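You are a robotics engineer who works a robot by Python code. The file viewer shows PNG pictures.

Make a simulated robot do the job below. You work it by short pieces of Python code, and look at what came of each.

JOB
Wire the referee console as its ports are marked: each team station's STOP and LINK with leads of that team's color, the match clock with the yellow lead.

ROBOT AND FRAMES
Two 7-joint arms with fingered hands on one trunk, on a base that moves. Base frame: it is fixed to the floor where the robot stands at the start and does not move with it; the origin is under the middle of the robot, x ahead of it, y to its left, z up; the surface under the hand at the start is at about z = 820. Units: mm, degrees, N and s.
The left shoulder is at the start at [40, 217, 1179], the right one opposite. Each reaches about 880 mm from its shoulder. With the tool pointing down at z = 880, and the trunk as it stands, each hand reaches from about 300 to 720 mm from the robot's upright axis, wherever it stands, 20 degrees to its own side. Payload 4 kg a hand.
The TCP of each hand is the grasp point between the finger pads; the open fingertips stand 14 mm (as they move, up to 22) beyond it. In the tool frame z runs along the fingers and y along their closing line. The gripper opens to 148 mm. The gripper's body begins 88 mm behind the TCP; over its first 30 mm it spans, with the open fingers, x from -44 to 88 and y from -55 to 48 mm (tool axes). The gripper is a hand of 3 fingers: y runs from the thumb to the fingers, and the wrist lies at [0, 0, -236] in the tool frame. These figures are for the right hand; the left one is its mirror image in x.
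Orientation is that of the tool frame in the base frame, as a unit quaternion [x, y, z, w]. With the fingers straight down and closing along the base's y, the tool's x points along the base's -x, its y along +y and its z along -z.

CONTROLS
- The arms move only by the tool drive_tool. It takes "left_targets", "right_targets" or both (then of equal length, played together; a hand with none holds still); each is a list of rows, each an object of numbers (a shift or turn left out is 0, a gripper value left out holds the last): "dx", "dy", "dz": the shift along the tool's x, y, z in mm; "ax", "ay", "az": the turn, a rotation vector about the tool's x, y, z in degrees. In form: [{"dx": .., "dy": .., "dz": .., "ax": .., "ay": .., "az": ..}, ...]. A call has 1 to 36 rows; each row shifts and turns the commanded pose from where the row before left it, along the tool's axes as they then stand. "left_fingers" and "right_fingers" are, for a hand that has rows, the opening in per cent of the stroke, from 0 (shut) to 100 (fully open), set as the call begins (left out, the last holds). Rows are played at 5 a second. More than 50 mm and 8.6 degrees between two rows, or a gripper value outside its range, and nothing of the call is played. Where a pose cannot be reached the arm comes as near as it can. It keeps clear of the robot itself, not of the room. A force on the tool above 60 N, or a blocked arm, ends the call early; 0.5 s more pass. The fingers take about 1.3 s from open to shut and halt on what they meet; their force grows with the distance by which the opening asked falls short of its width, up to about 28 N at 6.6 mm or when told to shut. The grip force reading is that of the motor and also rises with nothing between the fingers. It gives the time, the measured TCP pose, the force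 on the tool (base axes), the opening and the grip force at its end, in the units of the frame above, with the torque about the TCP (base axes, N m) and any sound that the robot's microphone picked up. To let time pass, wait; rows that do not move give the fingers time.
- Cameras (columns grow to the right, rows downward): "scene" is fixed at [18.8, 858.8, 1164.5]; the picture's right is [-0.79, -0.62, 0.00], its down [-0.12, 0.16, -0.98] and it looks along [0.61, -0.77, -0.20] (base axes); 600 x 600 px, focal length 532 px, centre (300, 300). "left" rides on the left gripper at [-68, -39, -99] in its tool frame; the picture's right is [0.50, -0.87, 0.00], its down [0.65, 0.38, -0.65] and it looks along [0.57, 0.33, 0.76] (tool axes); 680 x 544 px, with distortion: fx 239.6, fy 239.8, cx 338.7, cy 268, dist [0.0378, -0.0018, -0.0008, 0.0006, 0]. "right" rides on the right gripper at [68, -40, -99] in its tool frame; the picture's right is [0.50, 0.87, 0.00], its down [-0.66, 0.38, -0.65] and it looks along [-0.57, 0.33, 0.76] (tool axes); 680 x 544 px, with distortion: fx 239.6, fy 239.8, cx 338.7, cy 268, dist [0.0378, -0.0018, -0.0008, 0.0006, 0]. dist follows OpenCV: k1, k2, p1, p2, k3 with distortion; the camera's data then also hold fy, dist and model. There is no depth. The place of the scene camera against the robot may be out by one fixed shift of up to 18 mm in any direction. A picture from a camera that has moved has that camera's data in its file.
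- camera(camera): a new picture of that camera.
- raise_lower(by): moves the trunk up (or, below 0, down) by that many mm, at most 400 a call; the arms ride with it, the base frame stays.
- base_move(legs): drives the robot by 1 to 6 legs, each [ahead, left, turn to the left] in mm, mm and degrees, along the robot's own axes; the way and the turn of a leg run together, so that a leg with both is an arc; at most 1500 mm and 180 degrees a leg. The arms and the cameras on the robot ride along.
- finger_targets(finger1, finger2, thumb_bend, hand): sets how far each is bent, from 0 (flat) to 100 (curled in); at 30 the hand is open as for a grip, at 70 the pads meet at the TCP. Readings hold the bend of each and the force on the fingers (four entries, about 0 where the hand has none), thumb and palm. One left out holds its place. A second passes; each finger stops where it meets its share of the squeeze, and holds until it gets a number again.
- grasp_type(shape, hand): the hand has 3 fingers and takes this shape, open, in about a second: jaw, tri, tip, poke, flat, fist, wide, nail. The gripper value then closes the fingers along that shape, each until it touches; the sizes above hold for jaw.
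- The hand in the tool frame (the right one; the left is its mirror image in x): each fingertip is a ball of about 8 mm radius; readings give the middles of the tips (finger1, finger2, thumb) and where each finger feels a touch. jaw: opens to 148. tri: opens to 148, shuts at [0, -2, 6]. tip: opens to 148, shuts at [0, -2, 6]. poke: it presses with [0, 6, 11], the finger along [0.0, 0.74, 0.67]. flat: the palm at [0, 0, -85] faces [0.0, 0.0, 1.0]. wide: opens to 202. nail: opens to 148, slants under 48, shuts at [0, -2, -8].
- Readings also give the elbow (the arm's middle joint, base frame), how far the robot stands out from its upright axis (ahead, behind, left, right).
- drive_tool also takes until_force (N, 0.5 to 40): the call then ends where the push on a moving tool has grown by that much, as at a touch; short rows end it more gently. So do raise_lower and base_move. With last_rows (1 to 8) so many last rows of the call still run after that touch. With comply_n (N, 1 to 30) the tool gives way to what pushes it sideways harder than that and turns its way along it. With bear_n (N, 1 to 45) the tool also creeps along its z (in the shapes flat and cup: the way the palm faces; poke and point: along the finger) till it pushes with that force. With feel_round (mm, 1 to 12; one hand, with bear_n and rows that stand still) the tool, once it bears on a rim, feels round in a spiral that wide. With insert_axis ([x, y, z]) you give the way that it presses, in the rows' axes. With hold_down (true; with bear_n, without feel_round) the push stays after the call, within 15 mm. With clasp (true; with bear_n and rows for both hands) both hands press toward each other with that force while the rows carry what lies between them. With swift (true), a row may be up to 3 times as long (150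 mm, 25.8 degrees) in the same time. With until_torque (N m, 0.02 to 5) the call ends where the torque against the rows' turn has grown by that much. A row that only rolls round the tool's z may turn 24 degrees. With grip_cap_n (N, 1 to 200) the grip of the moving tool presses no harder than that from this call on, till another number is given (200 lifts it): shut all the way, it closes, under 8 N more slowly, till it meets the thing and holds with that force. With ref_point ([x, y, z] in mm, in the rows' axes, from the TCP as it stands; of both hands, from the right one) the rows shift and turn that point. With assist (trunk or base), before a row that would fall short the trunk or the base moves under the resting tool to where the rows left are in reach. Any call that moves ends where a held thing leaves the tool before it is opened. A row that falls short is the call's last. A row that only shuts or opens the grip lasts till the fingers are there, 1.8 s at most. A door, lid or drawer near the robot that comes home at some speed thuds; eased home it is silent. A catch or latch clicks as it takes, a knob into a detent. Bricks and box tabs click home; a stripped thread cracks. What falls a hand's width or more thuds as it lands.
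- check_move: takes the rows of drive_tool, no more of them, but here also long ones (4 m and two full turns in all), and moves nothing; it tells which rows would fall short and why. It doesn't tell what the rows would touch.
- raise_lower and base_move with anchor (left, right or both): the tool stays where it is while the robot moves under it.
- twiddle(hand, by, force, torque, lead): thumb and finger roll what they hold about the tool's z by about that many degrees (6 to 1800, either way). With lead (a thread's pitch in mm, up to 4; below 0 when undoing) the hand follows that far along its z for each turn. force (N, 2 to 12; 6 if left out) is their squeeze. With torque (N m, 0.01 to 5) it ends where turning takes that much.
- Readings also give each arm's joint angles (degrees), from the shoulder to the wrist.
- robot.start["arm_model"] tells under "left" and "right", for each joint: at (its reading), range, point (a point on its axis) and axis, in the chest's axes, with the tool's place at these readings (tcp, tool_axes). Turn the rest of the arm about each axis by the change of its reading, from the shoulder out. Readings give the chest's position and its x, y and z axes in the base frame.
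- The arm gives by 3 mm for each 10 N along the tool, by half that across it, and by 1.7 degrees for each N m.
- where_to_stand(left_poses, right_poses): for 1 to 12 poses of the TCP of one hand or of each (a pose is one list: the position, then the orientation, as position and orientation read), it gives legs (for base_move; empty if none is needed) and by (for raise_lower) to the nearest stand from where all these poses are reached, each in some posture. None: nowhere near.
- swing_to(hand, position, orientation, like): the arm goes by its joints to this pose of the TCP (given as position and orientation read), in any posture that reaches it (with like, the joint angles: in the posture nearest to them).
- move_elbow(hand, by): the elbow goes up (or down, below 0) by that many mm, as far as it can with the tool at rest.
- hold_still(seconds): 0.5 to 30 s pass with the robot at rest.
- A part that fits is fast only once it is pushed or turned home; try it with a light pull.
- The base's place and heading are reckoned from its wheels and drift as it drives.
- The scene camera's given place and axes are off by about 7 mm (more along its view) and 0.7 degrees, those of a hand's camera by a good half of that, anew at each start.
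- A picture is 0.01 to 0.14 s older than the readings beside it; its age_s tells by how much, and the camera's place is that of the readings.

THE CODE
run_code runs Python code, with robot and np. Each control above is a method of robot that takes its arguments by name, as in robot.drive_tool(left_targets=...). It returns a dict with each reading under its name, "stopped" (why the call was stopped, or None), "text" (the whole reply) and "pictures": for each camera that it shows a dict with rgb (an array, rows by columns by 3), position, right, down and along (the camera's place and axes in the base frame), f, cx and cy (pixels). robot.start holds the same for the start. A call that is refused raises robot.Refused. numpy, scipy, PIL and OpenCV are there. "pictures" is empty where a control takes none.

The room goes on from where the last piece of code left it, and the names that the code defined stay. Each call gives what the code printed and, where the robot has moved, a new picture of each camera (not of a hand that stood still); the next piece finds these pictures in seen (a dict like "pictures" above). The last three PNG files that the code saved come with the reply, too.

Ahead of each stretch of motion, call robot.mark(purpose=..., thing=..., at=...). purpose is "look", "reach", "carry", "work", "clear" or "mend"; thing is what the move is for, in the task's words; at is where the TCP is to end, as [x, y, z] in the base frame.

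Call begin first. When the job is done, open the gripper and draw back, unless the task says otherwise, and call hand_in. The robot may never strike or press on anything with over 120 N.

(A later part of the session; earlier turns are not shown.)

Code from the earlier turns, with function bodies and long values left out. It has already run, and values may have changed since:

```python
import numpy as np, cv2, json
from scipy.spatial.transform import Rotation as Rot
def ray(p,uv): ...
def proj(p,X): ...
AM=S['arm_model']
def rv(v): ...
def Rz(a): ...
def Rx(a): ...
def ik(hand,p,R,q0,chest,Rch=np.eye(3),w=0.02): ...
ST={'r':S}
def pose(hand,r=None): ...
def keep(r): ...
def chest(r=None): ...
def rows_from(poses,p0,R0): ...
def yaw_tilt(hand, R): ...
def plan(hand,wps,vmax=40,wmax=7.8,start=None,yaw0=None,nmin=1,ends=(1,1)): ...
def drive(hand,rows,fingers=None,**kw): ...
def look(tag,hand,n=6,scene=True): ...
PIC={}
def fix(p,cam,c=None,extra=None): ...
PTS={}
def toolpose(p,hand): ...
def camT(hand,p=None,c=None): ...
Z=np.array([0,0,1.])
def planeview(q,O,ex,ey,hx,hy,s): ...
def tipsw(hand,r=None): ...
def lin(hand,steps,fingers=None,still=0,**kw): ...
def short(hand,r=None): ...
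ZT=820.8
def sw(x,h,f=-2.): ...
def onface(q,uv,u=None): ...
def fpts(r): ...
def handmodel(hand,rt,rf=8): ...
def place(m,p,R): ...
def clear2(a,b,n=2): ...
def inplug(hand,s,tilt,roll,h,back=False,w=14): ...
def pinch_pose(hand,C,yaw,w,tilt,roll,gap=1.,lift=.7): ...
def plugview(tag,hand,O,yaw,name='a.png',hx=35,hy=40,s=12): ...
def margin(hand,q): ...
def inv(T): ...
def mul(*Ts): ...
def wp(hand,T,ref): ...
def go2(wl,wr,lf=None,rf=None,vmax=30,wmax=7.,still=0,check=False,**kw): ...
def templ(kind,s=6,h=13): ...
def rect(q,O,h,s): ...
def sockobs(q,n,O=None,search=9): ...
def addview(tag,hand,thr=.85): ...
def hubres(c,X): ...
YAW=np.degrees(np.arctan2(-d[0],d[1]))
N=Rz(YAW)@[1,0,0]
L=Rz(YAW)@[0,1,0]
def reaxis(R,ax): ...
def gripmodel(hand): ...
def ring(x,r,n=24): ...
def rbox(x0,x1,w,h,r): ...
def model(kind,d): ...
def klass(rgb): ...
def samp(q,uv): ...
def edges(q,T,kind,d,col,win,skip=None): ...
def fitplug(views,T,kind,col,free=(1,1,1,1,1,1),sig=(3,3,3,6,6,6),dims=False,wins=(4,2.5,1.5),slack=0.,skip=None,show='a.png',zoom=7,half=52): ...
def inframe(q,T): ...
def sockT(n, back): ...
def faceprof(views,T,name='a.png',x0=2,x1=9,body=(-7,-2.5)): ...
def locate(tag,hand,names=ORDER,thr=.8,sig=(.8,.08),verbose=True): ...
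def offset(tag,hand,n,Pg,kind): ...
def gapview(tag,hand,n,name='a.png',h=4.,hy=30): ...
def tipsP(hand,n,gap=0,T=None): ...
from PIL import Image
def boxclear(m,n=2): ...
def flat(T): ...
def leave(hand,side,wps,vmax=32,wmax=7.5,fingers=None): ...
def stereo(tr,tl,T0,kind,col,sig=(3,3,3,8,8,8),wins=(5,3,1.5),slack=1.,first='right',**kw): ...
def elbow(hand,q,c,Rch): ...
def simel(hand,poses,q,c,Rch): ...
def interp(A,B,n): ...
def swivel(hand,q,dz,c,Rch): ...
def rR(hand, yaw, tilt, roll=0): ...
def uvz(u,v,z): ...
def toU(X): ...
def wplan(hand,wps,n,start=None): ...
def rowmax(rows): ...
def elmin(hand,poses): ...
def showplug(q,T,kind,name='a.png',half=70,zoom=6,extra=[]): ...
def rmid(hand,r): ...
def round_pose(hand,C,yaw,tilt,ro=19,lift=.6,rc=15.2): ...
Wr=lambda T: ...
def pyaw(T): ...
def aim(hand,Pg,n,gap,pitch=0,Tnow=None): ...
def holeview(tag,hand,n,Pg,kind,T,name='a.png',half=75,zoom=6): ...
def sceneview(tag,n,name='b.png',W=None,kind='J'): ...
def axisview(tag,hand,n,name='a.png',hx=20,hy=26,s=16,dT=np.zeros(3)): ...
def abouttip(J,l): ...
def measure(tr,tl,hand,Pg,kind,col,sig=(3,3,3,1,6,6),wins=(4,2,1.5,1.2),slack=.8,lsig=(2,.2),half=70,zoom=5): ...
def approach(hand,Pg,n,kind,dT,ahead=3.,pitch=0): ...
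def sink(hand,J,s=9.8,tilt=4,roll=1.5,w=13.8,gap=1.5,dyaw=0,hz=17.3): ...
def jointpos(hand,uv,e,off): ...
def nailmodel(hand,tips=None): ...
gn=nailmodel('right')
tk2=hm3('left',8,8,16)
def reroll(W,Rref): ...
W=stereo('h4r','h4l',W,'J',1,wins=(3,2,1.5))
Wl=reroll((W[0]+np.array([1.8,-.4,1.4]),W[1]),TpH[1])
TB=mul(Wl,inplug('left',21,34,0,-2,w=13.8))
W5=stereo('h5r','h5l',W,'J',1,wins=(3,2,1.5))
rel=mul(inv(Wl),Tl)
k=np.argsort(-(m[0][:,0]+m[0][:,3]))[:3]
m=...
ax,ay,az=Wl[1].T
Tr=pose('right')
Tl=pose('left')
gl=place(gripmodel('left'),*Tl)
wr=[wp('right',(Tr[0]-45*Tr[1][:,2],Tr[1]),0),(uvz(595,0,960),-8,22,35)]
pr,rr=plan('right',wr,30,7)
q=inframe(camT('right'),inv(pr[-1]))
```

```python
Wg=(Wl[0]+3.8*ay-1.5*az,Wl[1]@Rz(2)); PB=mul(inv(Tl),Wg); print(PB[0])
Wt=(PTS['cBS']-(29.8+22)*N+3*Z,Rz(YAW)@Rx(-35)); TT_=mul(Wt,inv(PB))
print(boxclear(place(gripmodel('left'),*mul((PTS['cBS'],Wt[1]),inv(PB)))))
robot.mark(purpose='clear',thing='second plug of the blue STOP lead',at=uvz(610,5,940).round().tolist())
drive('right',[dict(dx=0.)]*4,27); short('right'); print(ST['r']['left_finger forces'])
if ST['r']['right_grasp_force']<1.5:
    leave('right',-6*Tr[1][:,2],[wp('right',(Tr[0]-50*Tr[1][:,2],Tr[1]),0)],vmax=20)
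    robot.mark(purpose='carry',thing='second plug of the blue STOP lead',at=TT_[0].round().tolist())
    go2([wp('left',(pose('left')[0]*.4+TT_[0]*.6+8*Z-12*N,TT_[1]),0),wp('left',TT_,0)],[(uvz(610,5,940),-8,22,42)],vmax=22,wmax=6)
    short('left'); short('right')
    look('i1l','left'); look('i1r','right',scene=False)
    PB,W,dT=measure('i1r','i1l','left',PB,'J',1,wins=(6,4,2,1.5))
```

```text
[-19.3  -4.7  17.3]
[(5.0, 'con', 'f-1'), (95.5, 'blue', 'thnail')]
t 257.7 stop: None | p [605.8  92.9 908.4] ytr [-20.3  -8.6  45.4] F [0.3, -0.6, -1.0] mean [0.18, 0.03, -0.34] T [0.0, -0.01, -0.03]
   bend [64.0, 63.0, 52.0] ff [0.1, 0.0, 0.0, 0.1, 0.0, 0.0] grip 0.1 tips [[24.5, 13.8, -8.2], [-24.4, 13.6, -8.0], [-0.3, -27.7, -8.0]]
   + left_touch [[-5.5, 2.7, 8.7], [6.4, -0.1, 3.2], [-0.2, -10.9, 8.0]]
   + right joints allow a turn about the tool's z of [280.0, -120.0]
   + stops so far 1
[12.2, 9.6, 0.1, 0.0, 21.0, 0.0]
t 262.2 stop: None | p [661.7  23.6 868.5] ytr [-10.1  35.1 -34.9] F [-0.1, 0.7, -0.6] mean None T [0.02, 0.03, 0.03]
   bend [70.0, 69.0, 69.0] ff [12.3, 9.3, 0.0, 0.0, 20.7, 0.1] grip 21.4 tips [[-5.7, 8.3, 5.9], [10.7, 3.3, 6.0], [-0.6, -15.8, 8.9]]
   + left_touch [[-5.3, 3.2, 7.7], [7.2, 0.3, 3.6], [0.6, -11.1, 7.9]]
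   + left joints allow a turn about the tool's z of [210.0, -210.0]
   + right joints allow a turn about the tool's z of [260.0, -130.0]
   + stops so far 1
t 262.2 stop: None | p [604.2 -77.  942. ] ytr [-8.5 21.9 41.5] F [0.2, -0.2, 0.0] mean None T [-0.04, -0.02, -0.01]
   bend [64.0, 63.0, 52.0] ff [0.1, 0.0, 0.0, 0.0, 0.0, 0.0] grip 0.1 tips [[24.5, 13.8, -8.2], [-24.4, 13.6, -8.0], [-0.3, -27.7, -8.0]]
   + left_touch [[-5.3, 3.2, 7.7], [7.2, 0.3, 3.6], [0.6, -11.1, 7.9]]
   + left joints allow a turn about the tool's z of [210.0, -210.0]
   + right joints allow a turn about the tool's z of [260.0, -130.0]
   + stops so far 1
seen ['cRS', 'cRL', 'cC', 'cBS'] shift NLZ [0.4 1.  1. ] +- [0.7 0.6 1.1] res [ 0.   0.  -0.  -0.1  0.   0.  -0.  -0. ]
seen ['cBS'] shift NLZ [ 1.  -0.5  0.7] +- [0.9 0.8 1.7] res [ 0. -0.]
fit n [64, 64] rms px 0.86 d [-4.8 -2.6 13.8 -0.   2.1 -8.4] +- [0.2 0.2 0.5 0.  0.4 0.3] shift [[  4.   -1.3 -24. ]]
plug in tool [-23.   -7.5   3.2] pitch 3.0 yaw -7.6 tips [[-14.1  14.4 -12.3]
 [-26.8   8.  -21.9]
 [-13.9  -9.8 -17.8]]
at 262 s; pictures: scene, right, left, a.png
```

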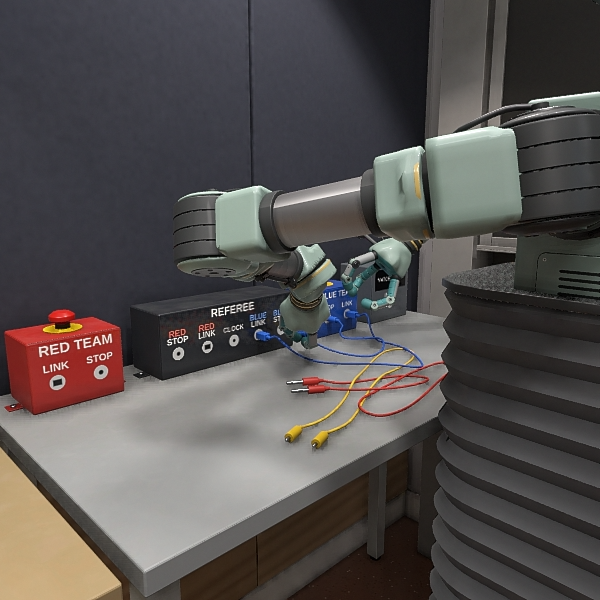

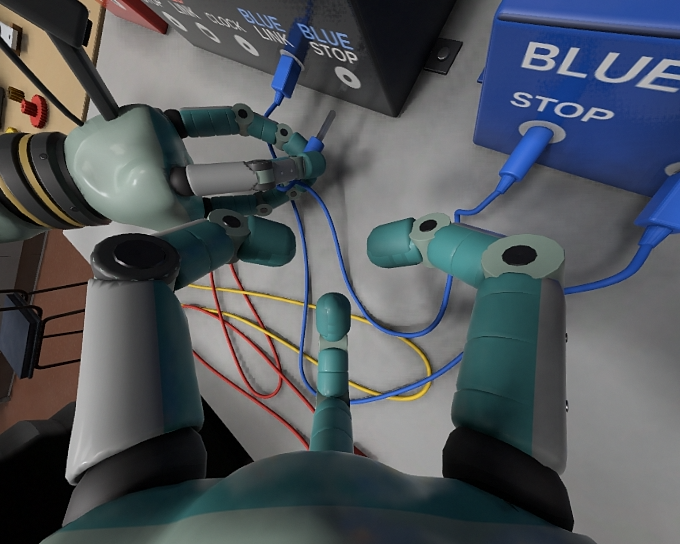

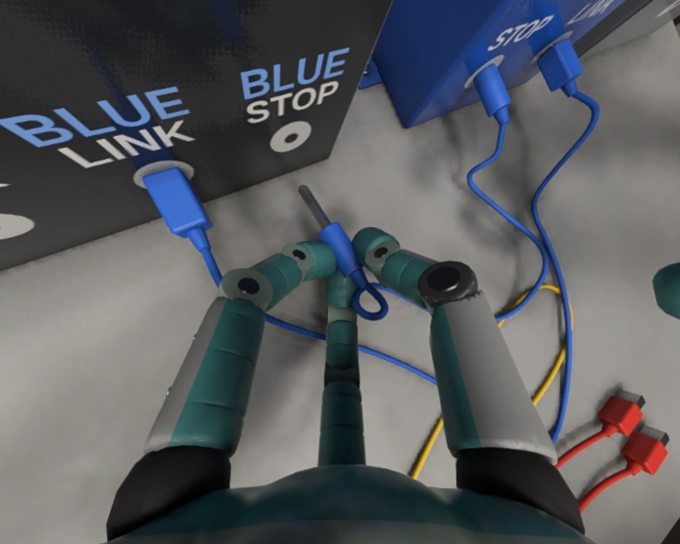

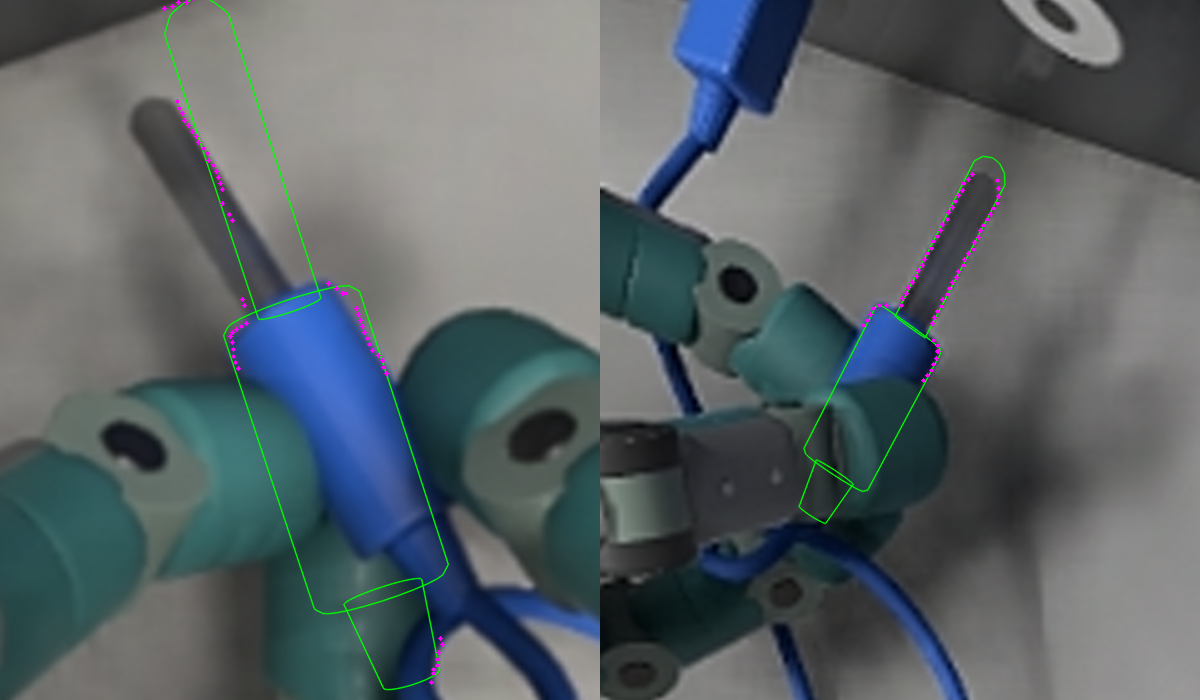

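```python
def tri2(qs,uvs):
    A=np.zeros((3,3));b=np.zeros(3)
    for q,uv in zip(qs,uvs):
        o,d=ray(q,np.array(uv,float)); M=np.eye(3)-np.outer(d,d); A+=M; b+=M@o
    return np.linalg.solve(A,b)
def byhand(tr,tl,hand,kind,tipR,tipL,backR,backL,Rref,sb=0):
    """plug in the tool from its pin's tip and a point of its axis sb behind the body's front, marked in both pictures"""
    qs=[fix(PIC[tr]['right'],'right'),fix(PIC[tl]['left'],'left')]
    a=tri2(qs,[tipR,tipL]); b=tri2(qs,[backR,backL]); d=(a-b)/np.linalg.norm(a-b); print('length',np.linalg.norm(a-b).round(1))
    W=reroll((b+sb*d,np.c_[d,d,d]),Rref); return mul(inv(toolpose(PIC[tr if hand=='right' else tl][hand],hand)),W)
PB=byhand('i1r','i1l','left','J',(331.5,111.5),(302.5,187),(317,141),(329.5,229),Wt[1]); print(PB[0])
PB,W,dT=measure('i1r','i1l','left',PB,'J',1,wins=(3,2,1.5))
```

```text
length 28.6
[-14.   -1.   20.1]
seen ['cRS', 'cRL', 'cC', 'cBS'] shift NLZ [0.4 1.  1. ] +- [0.7 0.6 1.1] res [ 0.   0.  -0.  -0.1  0.   0.  -0.  -0. ]
seen ['cBS'] shift NLZ [ 1.  -0.5  0.7] +- [0.9 0.8 1.7] res [ 0. -0.]
fit n [117, 67] rms px 0.26 d [ 0.6  0.9 -0.6 -0.   1.8  0. ] +- [0.2 0.1 0.5 0.  0.3 0.1] shift [[0.3 1.5 0.3]]
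plug in tool [-13.9   0.   20.8] pitch -10.8 yaw 2.9 tips [[-14.3  10.8   6.1]
 [-27.3   8.4  -4.8]
 [-20.4 -12.4  -0.1]]
at 262 s; pictures: a.png
```

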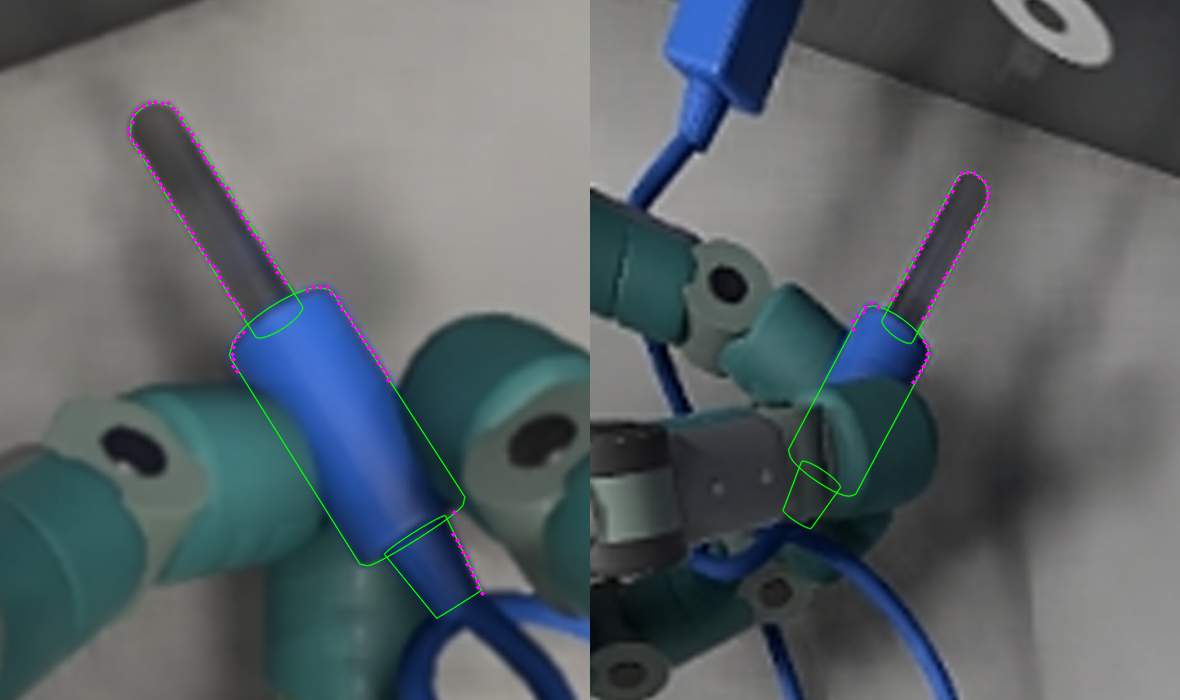

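```python
Tt=aim('left',PB,'cBS',0); print(np.array(yaw_tilt('left',Tt[1])),boxclear(place(gripmodel('left'),*Tt)), elmin('left',interp(pose('left'),Tt,4))[1:])
approach('left',PB,'cBS','J',dT,ahead=3.)
short('left')
look('i2l','left'); look('i2r','right',scene=False)
PB,W,dT=measure('i2r','i2l','left',PB,'J',1,wins=(2.5,1.5,1.2))
print('tip',(W[0]+W[1][:,0]*29.8-PTS['cBS'])@np.array([N,L,Z]).T)
axisview('i2l','left','cBS','b.png',dT=dT); axisview('i2r','right','cBS','c.png',dT=locate('i2r','right',sig=(2,.2),verbose=False)[0]-toolpose(PIC['i2r']['right'],'right')[0])
Image.fromarray(np.hstack([np.array(Image.open(f)) for f in('b.png','c.png')])).save('b.png')
```

```text
[-20.1  48.  -33.5] [(4.3, 'con', 'f-1'), (95.5, 'blue', 'thnail')] (array([  76.,   23., -100.,   88., -162.,   36.,    5.]), np.float64(0.0), 2)
t 263.6 stop: None | p [675.1  21.5 868.1] ytr [-18.2  45.  -33.7] F [0.1, -1.2, 0.1] mean None T [0.02, 0.0, -0.02]
   bend [70.0, 69.0, 69.0] ff [12.3, 9.2, 0.0, 0.1, 20.6, 0.0] grip 20.7 tips [[-5.7, 8.3, 5.9], [10.7, 3.3, 6.0], [-0.6, -15.8, 8.9]]
   + left_touch [[-4.9, 2.6, 9.5], [6.7, -0.2, 4.0], [-0.2, -10.9, 8.3]]
   + left joints allow a turn about the tool's z of [160.0, -200.0]
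   + stops so far 1
seen ['cRS', 'cRL', 'cC', 'cBS'] shift NLZ [0.4 1.1 1. ] +- [0.7 0.6 1.1] res [ 0.   0.  -0.  -0.1 -0.   0.  -0.   0. ]
seen ['cBS'] shift NLZ [ 0.7  1.4 -0.1] +- [0.9 0.8 1.7] res [-0.  0.]
fit n [110, 65] rms px 0.35 d [-0.4 -0.4  1.  -0.   0.3 -0. ] +- [0.2 0.1 0.5 0.  0.3 0.1] shift [[-0.1  0.9  0. ]]
plug in tool [-14.4  -0.4  19.8] pitch -2.7 yaw 0.2 tips [[-13.9  11.3   5. ]
 [-26.8   8.8  -6. ]
 [-20.  -12.   -1.3]]
tip [-7.4  2.3 -1.2]
at 264 s; pictures: scene, left, a.png, c.png, b.png
```

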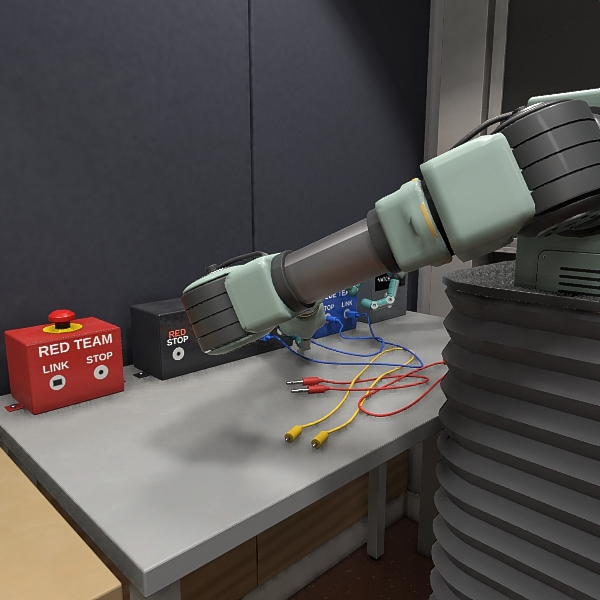

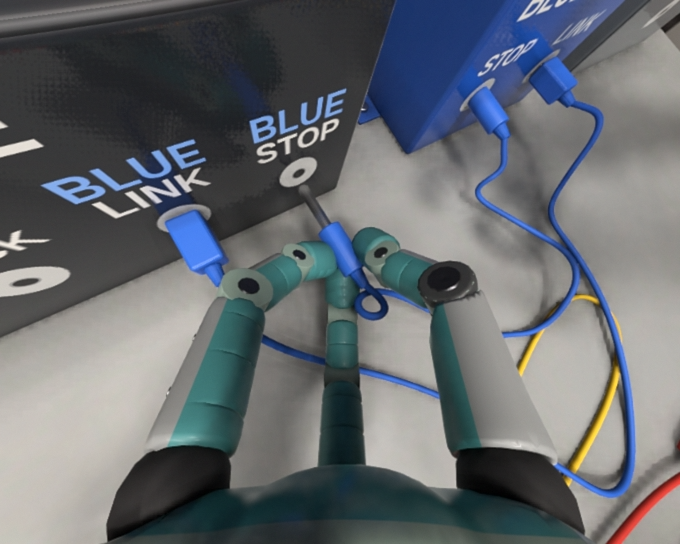

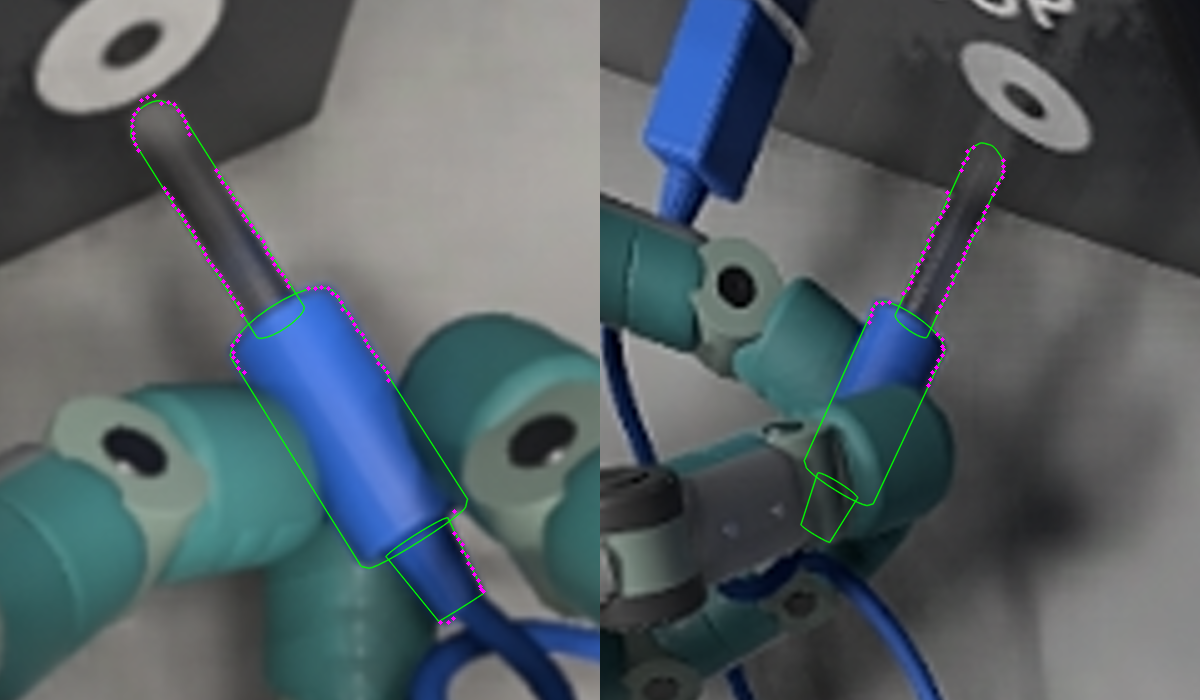

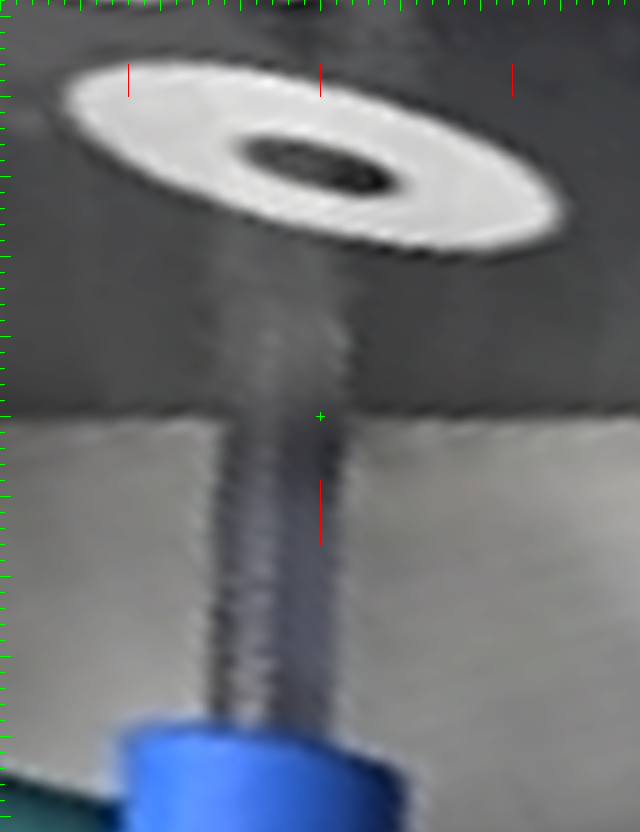

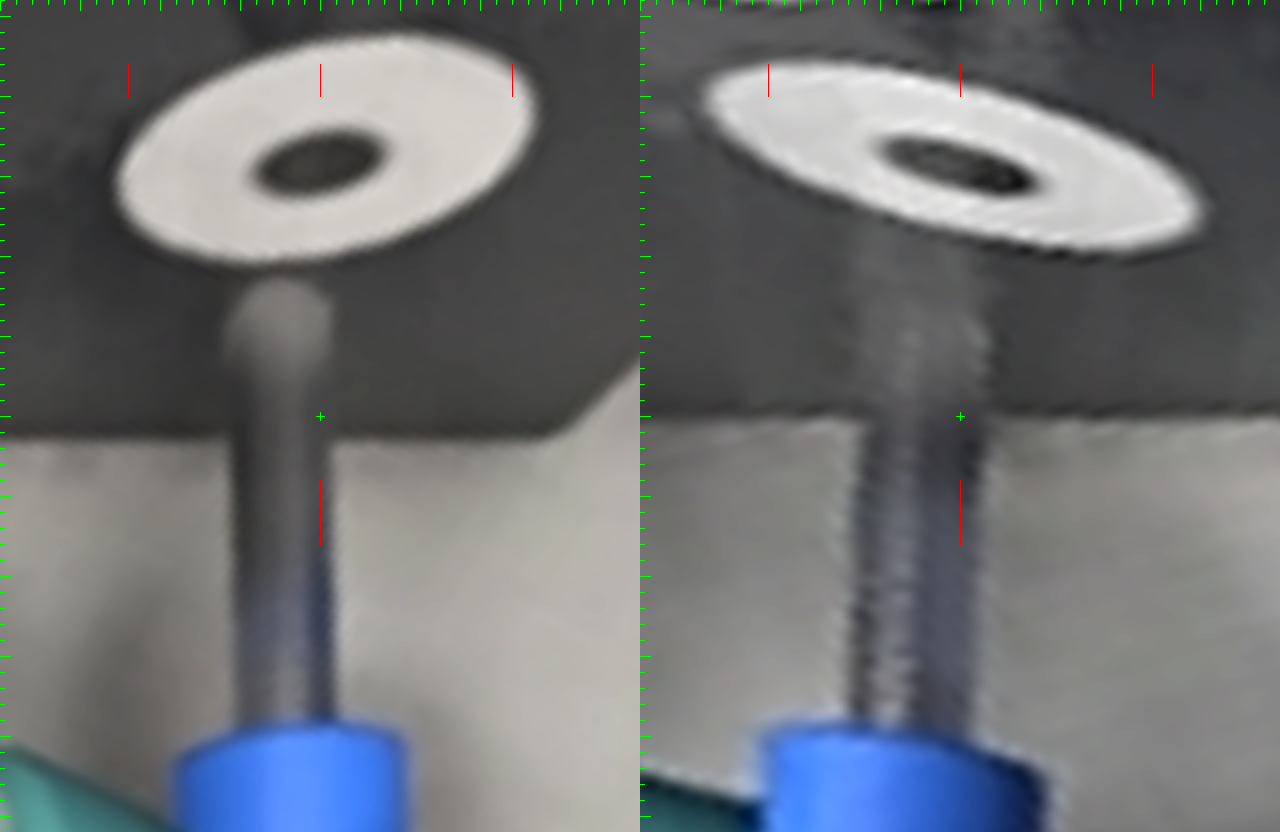

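```python
r=robot.camera(camera='left'); print([k for k in r][:8]); Tc=toolpose(r['pictures']['left'],'left'); print(Tc[0],np.array(yaw_tilt('left',Tc[1])),toolpose(PIC['i2l']['left'],'left')[0],pose('left')[0])
print(ST['r']['left_joint angles'],toU(np.array(ST['r']['left_elbow'])),np.array(AM['left']['range']).T, ST['r']['chest position'])
print(ST['r']['text'][:600])
```

```text
['stopped', 'text', 'taken', 'pictures']
[676.2  21.2 867.7] [-18.   45.1 -33.7] [676.2  21.2 867.7] [675.1  21.5 868.1]
[62.2, 26.4, -80.4, 97.7, -164.0, 53.2, -15.8] [ 393.7  484.3 1021.6] [[ -66.  -23. -147.    2. -164. -164. -172.]
 [ 170.  147.  147.  144.  164.  164.  172.]] [69.3, 125.8, 1175.6]
time: 263.6
left_position: [675.1, 21.5, 868.1]
left_orientation: [0.03, 0.891, -0.322, 0.32]
left_ft_force: [0.1, -1.2, 0.1]
left_torque: [0.02, 0.0, -0.02]
left_width: 9.4
left_grasp_force: 20.7
left_shape: fingers
left_bend: [70.0, 69.0, 69.0]
left_finger forces: [12.3, 9.2, 0.0, 0.1, 20.6, 0.0]
left_fingertips: [[-5.7, 8.3, 5.9], [10.7, 3.3, 6.0], [-0.6, -15.8, 8.9]]
left_touch: [[-4.9, 2.6, 9.5], [6.7, -0.2, 4.0], [-0.2, -10.9, 8.3]]
left_joint angles: [62.2, 26.4, -80.4, 97.7, -164.0, 53.2, -15.8]
left_elbow: [455.2, 427.1, 1021.6]
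right_position: [604.4, -77.1, 941.9]
right_orientation:
at 264 s; pictures: none, as the robot has not moved
```

```python
q0=np.array(ST['r']['left_joint angles']); c,Rch=chest(); Tn=toolpose(PIC['i2l']['left'],'left')
for dro in (-30,-20,-10,0,10,20,30):
    out=[]; q=q0
    for gap in (37,15,-8):
        T_=aim('left',PB,'cBS',gap,Tnow=Tn); Rr=rv(np.radians(dro)*N); T_=(PTS['cBS']+Rr@(T_[0]-PTS['cBS']),Rr@T_[1])
        q,e=ik('left',*T_,q,c,Rch); out.append((q.round(),round(e,1),elbow('left',q,c,Rch)[0].round()))
    T0_=aim('left',PB,'cBS',0,Tnow=Tn); T0_=(PTS['cBS']+Rr@(T0_[0]-PTS['cBS']),Rr@T0_[1]); m=place(gripmodel('left'),*T0_)
    cab=np.array([PTS['cBL']-k*N for k in range(0,40,3)]); dd=(np.linalg.norm(m[0][:,None,:3]-cab[None],axis=2)-m[0][:,None,3]-9).min()
    print(dro,np.array(yaw_tilt('left',T_[1])),out[0],out[2],'to cBL plug',round(dd),'table',round((m[0][:,2]-m[0][:,3]).min()-ZT))
```

```text
-30 [-29.9  61.2 -62. ] (array([  43.,   27.,  -64.,   89., -156.,   15.,   -6.]), np.float64(0.0), array([330., 490., 940.])) (array([  52.,   25.,  -73.,   77., -148.,    6.,   -3.]), np.float64(0.0), array([366., 475., 973.])) to cBL plug -15 table 5
-20 [-24.7  55.  -52.5] (array([  48.,   28.,  -69.,   93., -162.,   28.,   -9.]), np.float64(0.0), array([347., 493., 961.])) (array([  55.,   25.,  -75.,   81., -151.,   19.,  -10.]), np.float64(0.0), array([376., 476., 988.])) to cBL plug -4 table 14
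-10 [-21.7  51.1 -42.9] (array([  52.,   27.,  -70.,   95., -164.,   41.,  -17.]), np.float64(0.0), array([362., 487., 975.])) (array([  57.,   24.,  -73.,   84., -153.,   34.,  -21.]), np.float64(0.0), array([383., 469., 994.])) to cBL plug 6 table 19
0 [-20.   48.2 -33.1] (array([  57.,   25.,  -74.,   96., -164.,   53.,  -24.]), np.float64(5.9), array([381., 478., 997.])) (array([  59.,   22.,  -74.,   85., -158.,   47.,  -28.]), np.float64(0.0), array([ 394.,  457., 1006.])) to cBL plug 16 table 23
10 [-18.9  45.9 -23.3] (array([  79.,   22., -103.,   96., -164.,   53.,   -3.]), np.float64(5.7), array([ 429.,  460., 1102.])) (array([  79.,   20., -102.,   85., -158.,   45.,   -7.]), np.float64(0.0), array([ 435.,  442., 1102.])) to cBL plug 23 table 26
20 [-18.2  43.9 -13.5] (array([  81.,   18., -104.,   95., -164.,   64.,  -12.]), np.float64(0.0), array([ 439.,  435., 1114.])) (array([  81.,   16., -102.,   84., -156.,   56.,  -17.]), np.float64(0.0), array([ 442.,  420., 1113.])) to cBL plug 22 table 30
30 [-18.   42.1  -3.7] (array([  81.,   14., -102.,   93., -164.,   76.,  -23.]), np.float64(0.0), array([ 444.,  409., 1116.])) (array([  81.,   12., -100.,   81., -158.,   69.,  -29.]), np.float64(0.0), array([ 446.,  394., 1112.])) to cBL plug 22 table 31
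at 264 s; pictures: none, as the robot has not moved
```

```python
for dz in (40,80,120,160):
    q=swivel('left',q0,dz,c,Rch); q2,e=ik('left',*aim('left',PB,'cBS',32,Tnow=Tn),q,c,Rch); q3,e3=ik('left',*aim('left',PB,'cBS',-8,Tnow=Tn),q2,c,Rch)
    print(dz,q.round(),elbow('left',q,c,Rch)[0].round(),q2.round(),round(e,1),q3.round())
for gap in (35,33,30,25,20):
    q2,e=ik('left',*aim('left',PB,'cBS',gap,Tnow=Tn),q0,c,Rch); print(gap,q2.round(),round(e,1))
```

```text
40 [  70.   27.  -92.   97. -164.   48.   -3.] [ 408.  487. 1061.] [  57.   25.  -74.   95. -164.   52.  -23.] 3.9 [  60.   22.  -74.   85. -158.   47.  -27.]
80 [  77.   26. -101.   97. -164.   43.    7.] [ 419.  483. 1094.] [  57.   25.  -74.   95. -164.   52.  -23.] 3.9 [  60.   22.  -74.   85. -158.   47.  -27.]
120 [  82.   25. -109.   96. -164.   40.   15.] [ 428.  475. 1122.] [  58.   25.  -74.   95. -164.   52.  -23.] 3.9 [  60.   22.  -74.   85. -158.   46.  -27.]
160 [  87.   23. -115.   96. -164.   37.   22.] [ 434.  466. 1146.] [  58.   25.  -74.   95. -164.   52.  -23.] 3.9 [  60.   22.  -74.   85. -158.   46.  -27.]
35 [  57.   25.  -74.   95. -164.   53.  -24.] 5.1
33 [  57.   25.  -74.   95. -164.   52.  -24.] 4.3
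30 [  57.   25.  -74.   94. -164.   52.  -24.] 3.1
25 [  58.   24.  -74.   93. -164.   51.  -23.] 1.2
20 [  62.   25.  -80.   92. -164.   48.  -17.] 0.0
at 264 s; pictures: none, as the robot has not moved
```

```python
print(robot.check_move(left_targets=[dict(dx=0.)])['text'])
print(Tn[0]+np.array(ST['r']['left_fingertips'])@Tn[1].T)
T_=aim('left',PB,'cBS',32.8,Tnow=Tn); print(T_[0]-dT+np.array(ST['r']['left_fingertips'])@T_[1].T)
```

```text
every row is in reach
left fingertips at the last pose, as now bent (base frame): [[685.0, 26.0, 862.0], [672.0, 20.0, 856.0], [676.0, 4.0, 871.0]]
[[686.1  25.2 863. ]
 [671.9  18.6 856. ]
 [677.5   3.5 871.5]]
[[690.3  22.5 862.2]
 [676.3  15.9 854.6]
 [681.2   0.9 870.5]]
at 264 s; pictures: scene
```

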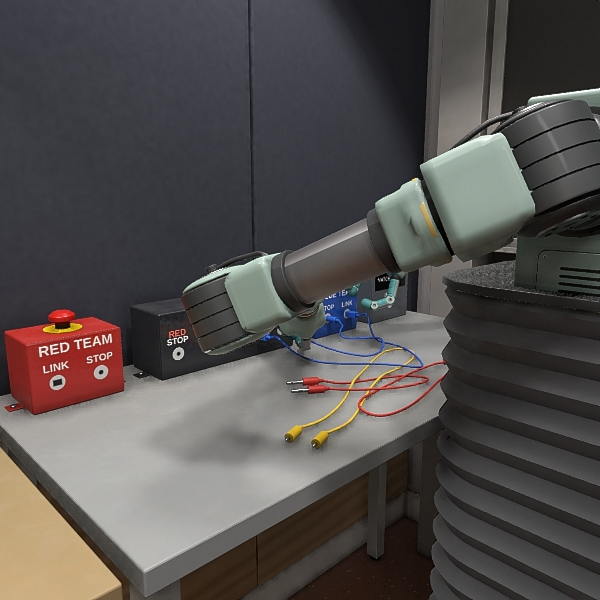

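```python
def twoaxis(tr,tl,n,name='b.png',hy=20):
    ims=[]
    for tg,h in((tl,'left'),(tr,'right')):
        T_=locate(tg,h,sig=(2,.2),verbose=False); q=inframe(camT(h,PIC[tg][h]),inv(T_)); im=planeview(q,PTS[n]-(hy-8)*N,-L,-N,18,hy,16)
        im=np.clip((im.astype(float)-im.min())*255/(np.percentile(im,99.5)-im.min()),0,255).astype(np.uint8); e=(q['position']-PTS[n])@np.array([N,L,Z]).T; print(h,'camera at',e,'slope',round(e[1]/e[2],2))
        for y in range(0,2*hy*16,48): cv2.line(im,(18*16,y),(18*16,y+6),(255,0,0),1)
        ims.append(im)
    Image.fromarray(np.hstack(ims)).save(name)
robot.mark(purpose='work',thing='second plug of the blue STOP lead into the console BLUE STOP port',at=aim('left',PB,'cBS',0)[0].round().tolist())
d=5*N-2.4*L+.3*Z
lin('left',[d*.6,d*.4],still=1); short('left'); print(ST['r']['left_joint angles'])
look('i3l','left',scene=False); look('i3r','right',scene=False)
PB,W,dT=measure('i3r','i3l','left',PB,'J',1,wins=(2,1.5,1.2))
print('tip',(W[0]+W[1][:,0]*29.8-PTS['cBS'])@np.array([N,L,Z]).T); twoaxis('i3r','i3l','cBS')
```

```text
t 264.8 stop: None | p [681.2  19.3 867.7] ytr [-18.   44.9 -33.7] F [0.2, -0.1, 0.5] mean None T [0.04, -0.01, 0.01]
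   bend [70.0, 69.0, 69.0] ff [12.2, 9.3, 0.1, 0.1, 20.6, 0.0] grip 20.8 tips [[-5.7, 8.3, 5.9], [10.7, 3.3, 6.0], [-0.6, -15.8, 8.9]]
   + left_touch [[-4.4, 2.8, 9.1], [7.1, 0.1, 4.1], [-0.1, -11.1, 8.1]]
   + left joints allow a turn about the tool's z of [170.0, -210.0]
   + stops so far 1
[62.4, 25.8, -80.4, 96.5, -163.5, 52.5, -16.1]
seen ['cRS', 'cRL', 'cC', 'cBS'] shift NLZ [0.4 0.9 1.1] +- [0.7 0.6 1.1] res [ 0.   0.  -0.  -0.1 -0.  -0.  -0.   0. ]
seen ['cBS'] shift NLZ [ 0.2 -0.2  0.2] +- [0.8 0.7 1.7] res [ 0. -0.]
fit n [110, 69] rms px 0.39 d [-0.2 -0.1  0.4 -0.   0.1 -0. ] +- [0.2 0.1 0.4 0.  0.3 0.1] shift [[-0.   0.4  0.2]]
plug in tool [-14.5  -0.6  19.4] pitch -2.7 yaw 0.2 tips [[-13.7  11.4   4.6]
 [-26.6   8.9  -6.4]
 [-19.8 -11.9  -1.7]]
tip [-3. -0. -1.]
left camera at [-67.2  42.  126.2] slope 0.33
right camera at [ -90.6 -148.3  189. ] slope -0.78
at 265 s; pictures: scene, left, a.png, b.png
```

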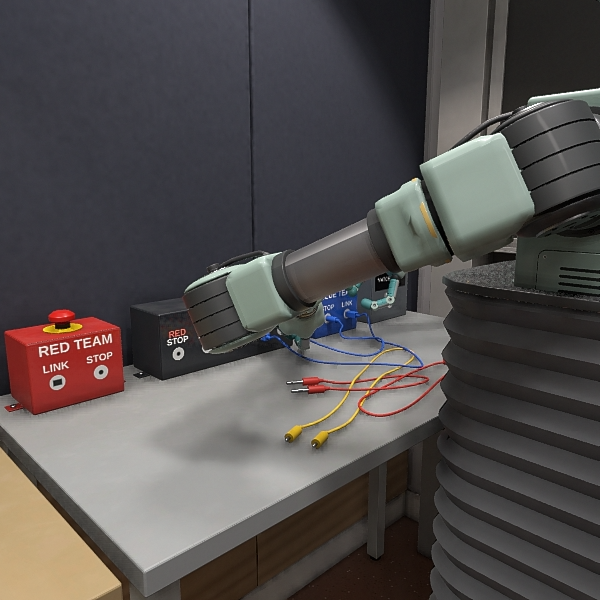

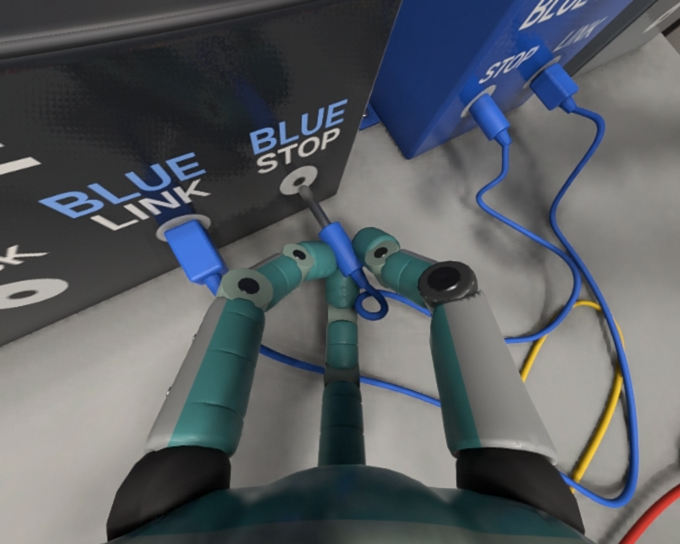

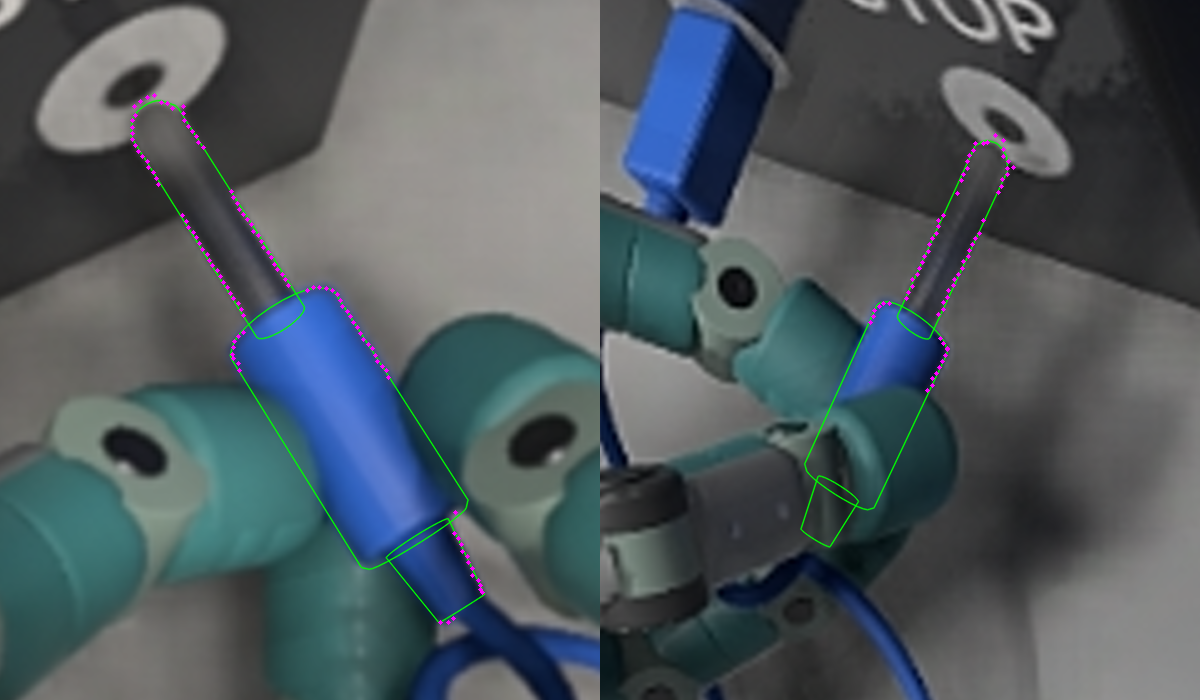

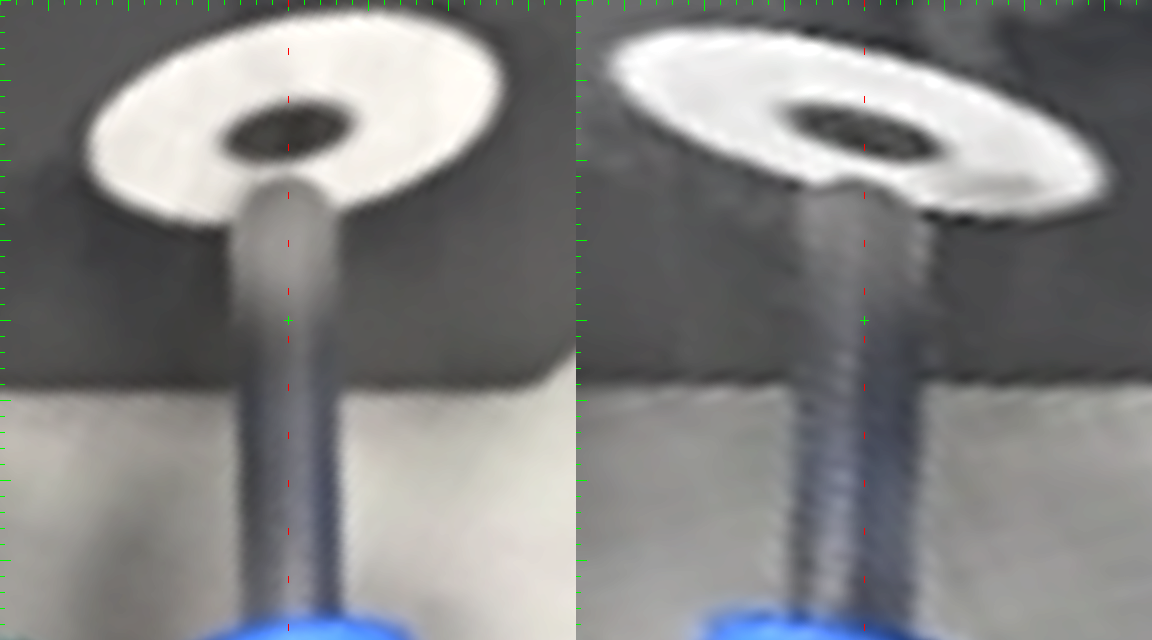

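```python
NLZ=np.array([N,L,Z])
def pushrows(hand,n,steps,dp=None,dy=None,side=None):
    """shifts along the port's axis; dp: nose-up turn per row about the port's mouth, dy: turn to the left"""
    p0,R0=pose(hand); p,R=p0,R0; ps=[]
    for i,s in enumerate(steps):
        Q=rv(np.radians(-(dp[i] if dp else 0)*L+(dy[i] if dy else 0)*Z)); p=PTS[n]+Q@(p-PTS[n])+s*N+(side[i] if side else 0); R=Q@R; ps.append((p,R))
    return rows_from(ps,p0,R0)
def fN(hand):
    r=ST['r']; F=np.array(r.get(hand+'_mean force') or r[hand+'_ft_force']); print('t',r['time'],'stop',r['stopped'],'at',toU(pose(hand)[0]),'F(NLZ)',NLZ@F,'ff',r[hand+'_finger forces'],*[r[k] for k in r if 'sound' in k or 'heard' in k])
P00=pose('left')[0]
drive('left',pushrows('left','cBS',[2,2,2,2.5,3,3,3],dp=[0,0,0,.3,.6,.7,.7],side=[.2*Z]+[0]*6),until_force=7); fN('left'); print(NLZ@(pose('left')[0]-P00),ST['r']['left_joint angles'])
look('i4l','left',scene=False); look('i4r','right',scene=False); twoaxis('i4r','i4l','cBS',hy=24)
```

```text
t 266.7 stop None at [687.  109.7 865.7] F(NLZ) [-4.7  0.8  1. ] ff [13.2, 9.6, 0.1, 0.0, 21.7, 0.0]
[14.5 -0.9 -2. ] [61.9, 24.7, -79.9, 93.0, -163.7, 49.4, -17.1]
left camera at [-56.7  41.2 125.3] slope 0.33
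right camera at [ -91.  -148.2  189.1] slope -0.78
at 267 s; pictures: scene, left, b.png
```

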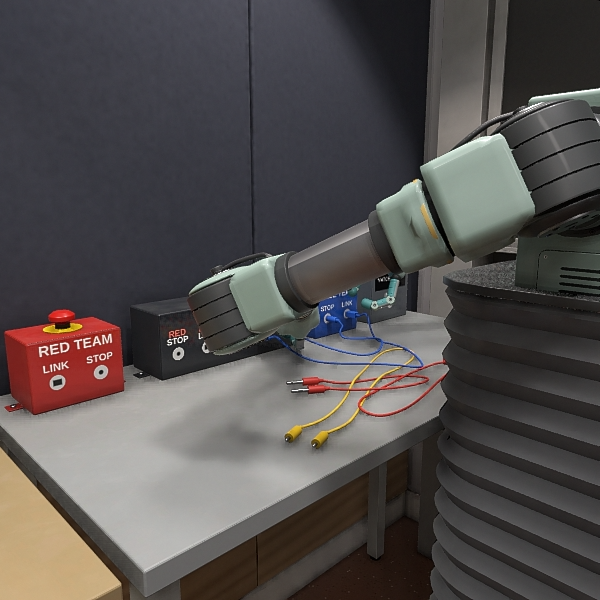

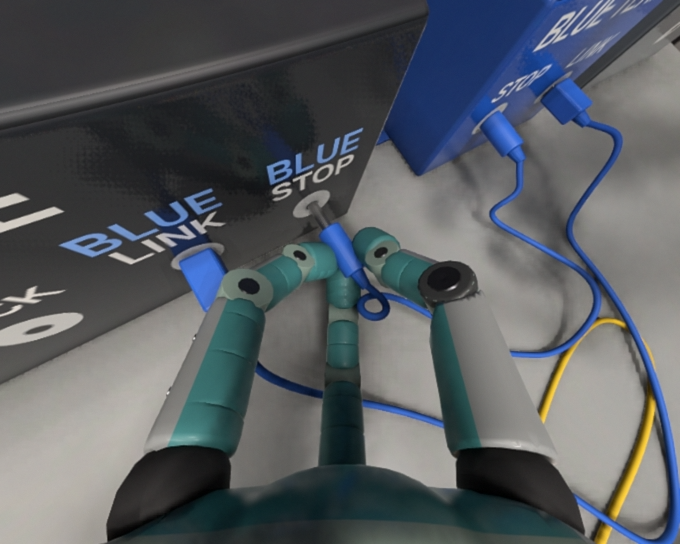

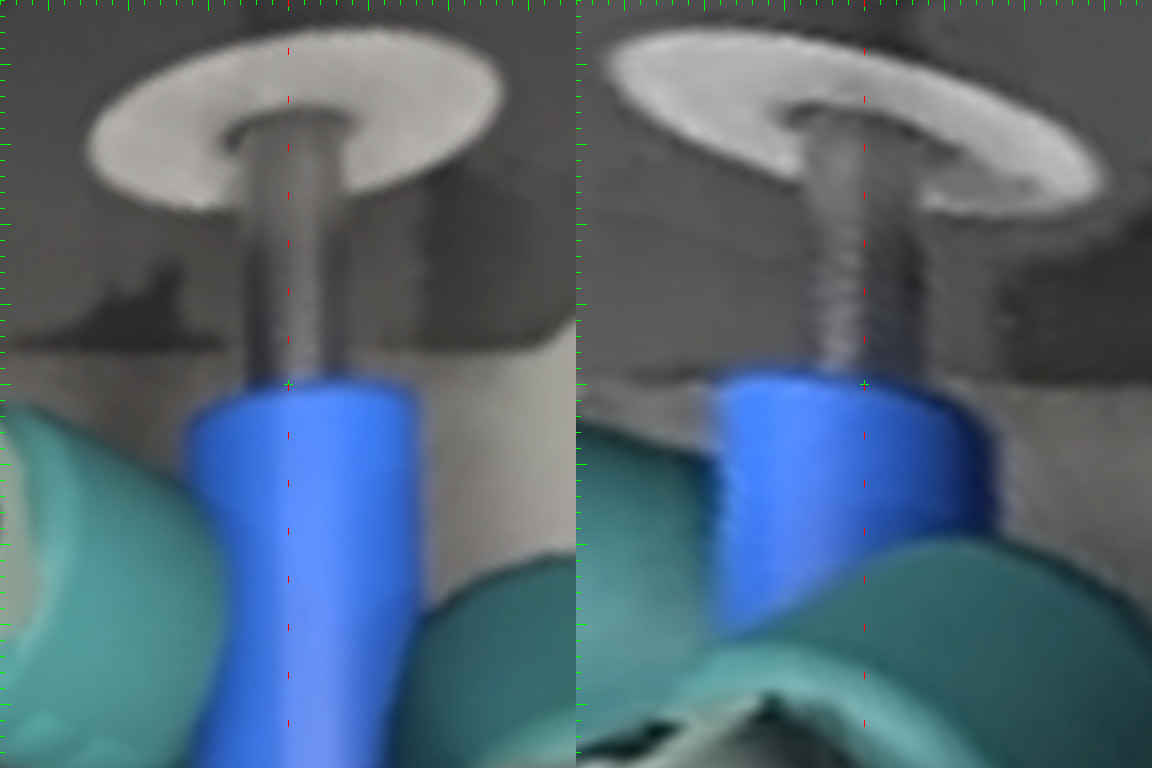

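```python
drive('left',pushrows('left','cBS',[4,4,4,3,3,2.5,2,2,1.5],side=[.3*L-.3*Z,.3*L-.3*Z]+[0]*7),until_force=15); fN('left'); short('left')
look('i5l','left',scene=False); look('i5r','right',scene=False); twoaxis('i5r','i5l','cBS',hy=20)
```

```text
t 269.2 stop None at [706.3 109.3 866.2] F(NLZ) [-17.3   0.3   2.8] ff [15.8, 4.0, 0.0, 0.0, 16.4, 0.1] snap
t 269.2 stop: None | p [714.6  13.5 866.2] ytr [-19.9  47.8 -33.6] F [-17.1, 2.6, 2.8] mean None T [0.01, 0.05, -0.03]
   bend [70.0, 67.0, 69.0] ff [15.8, 4.0, 0.0, 0.0, 16.4, 0.1] grip 18.4 tips [[-3.5, 9.8, 7.0], [8.4, 6.9, 8.1], [-0.2, -13.5, 8.1]]
   + left_touch [[-2.7, 5.5, 6.5], [3.8, 5.3, 5.8], [0.0, -9.3, 7.2]]
   + left joints allow a turn about the tool's z of [180.0, -230.0]
   + heard snap
   + stops so far 1
left camera at [-35.9  40.9 124.4] slope 0.33
right camera at [ -92.1 -148.7  189.8] slope -0.78
at 269 s; pictures: scene, left, b.png
```

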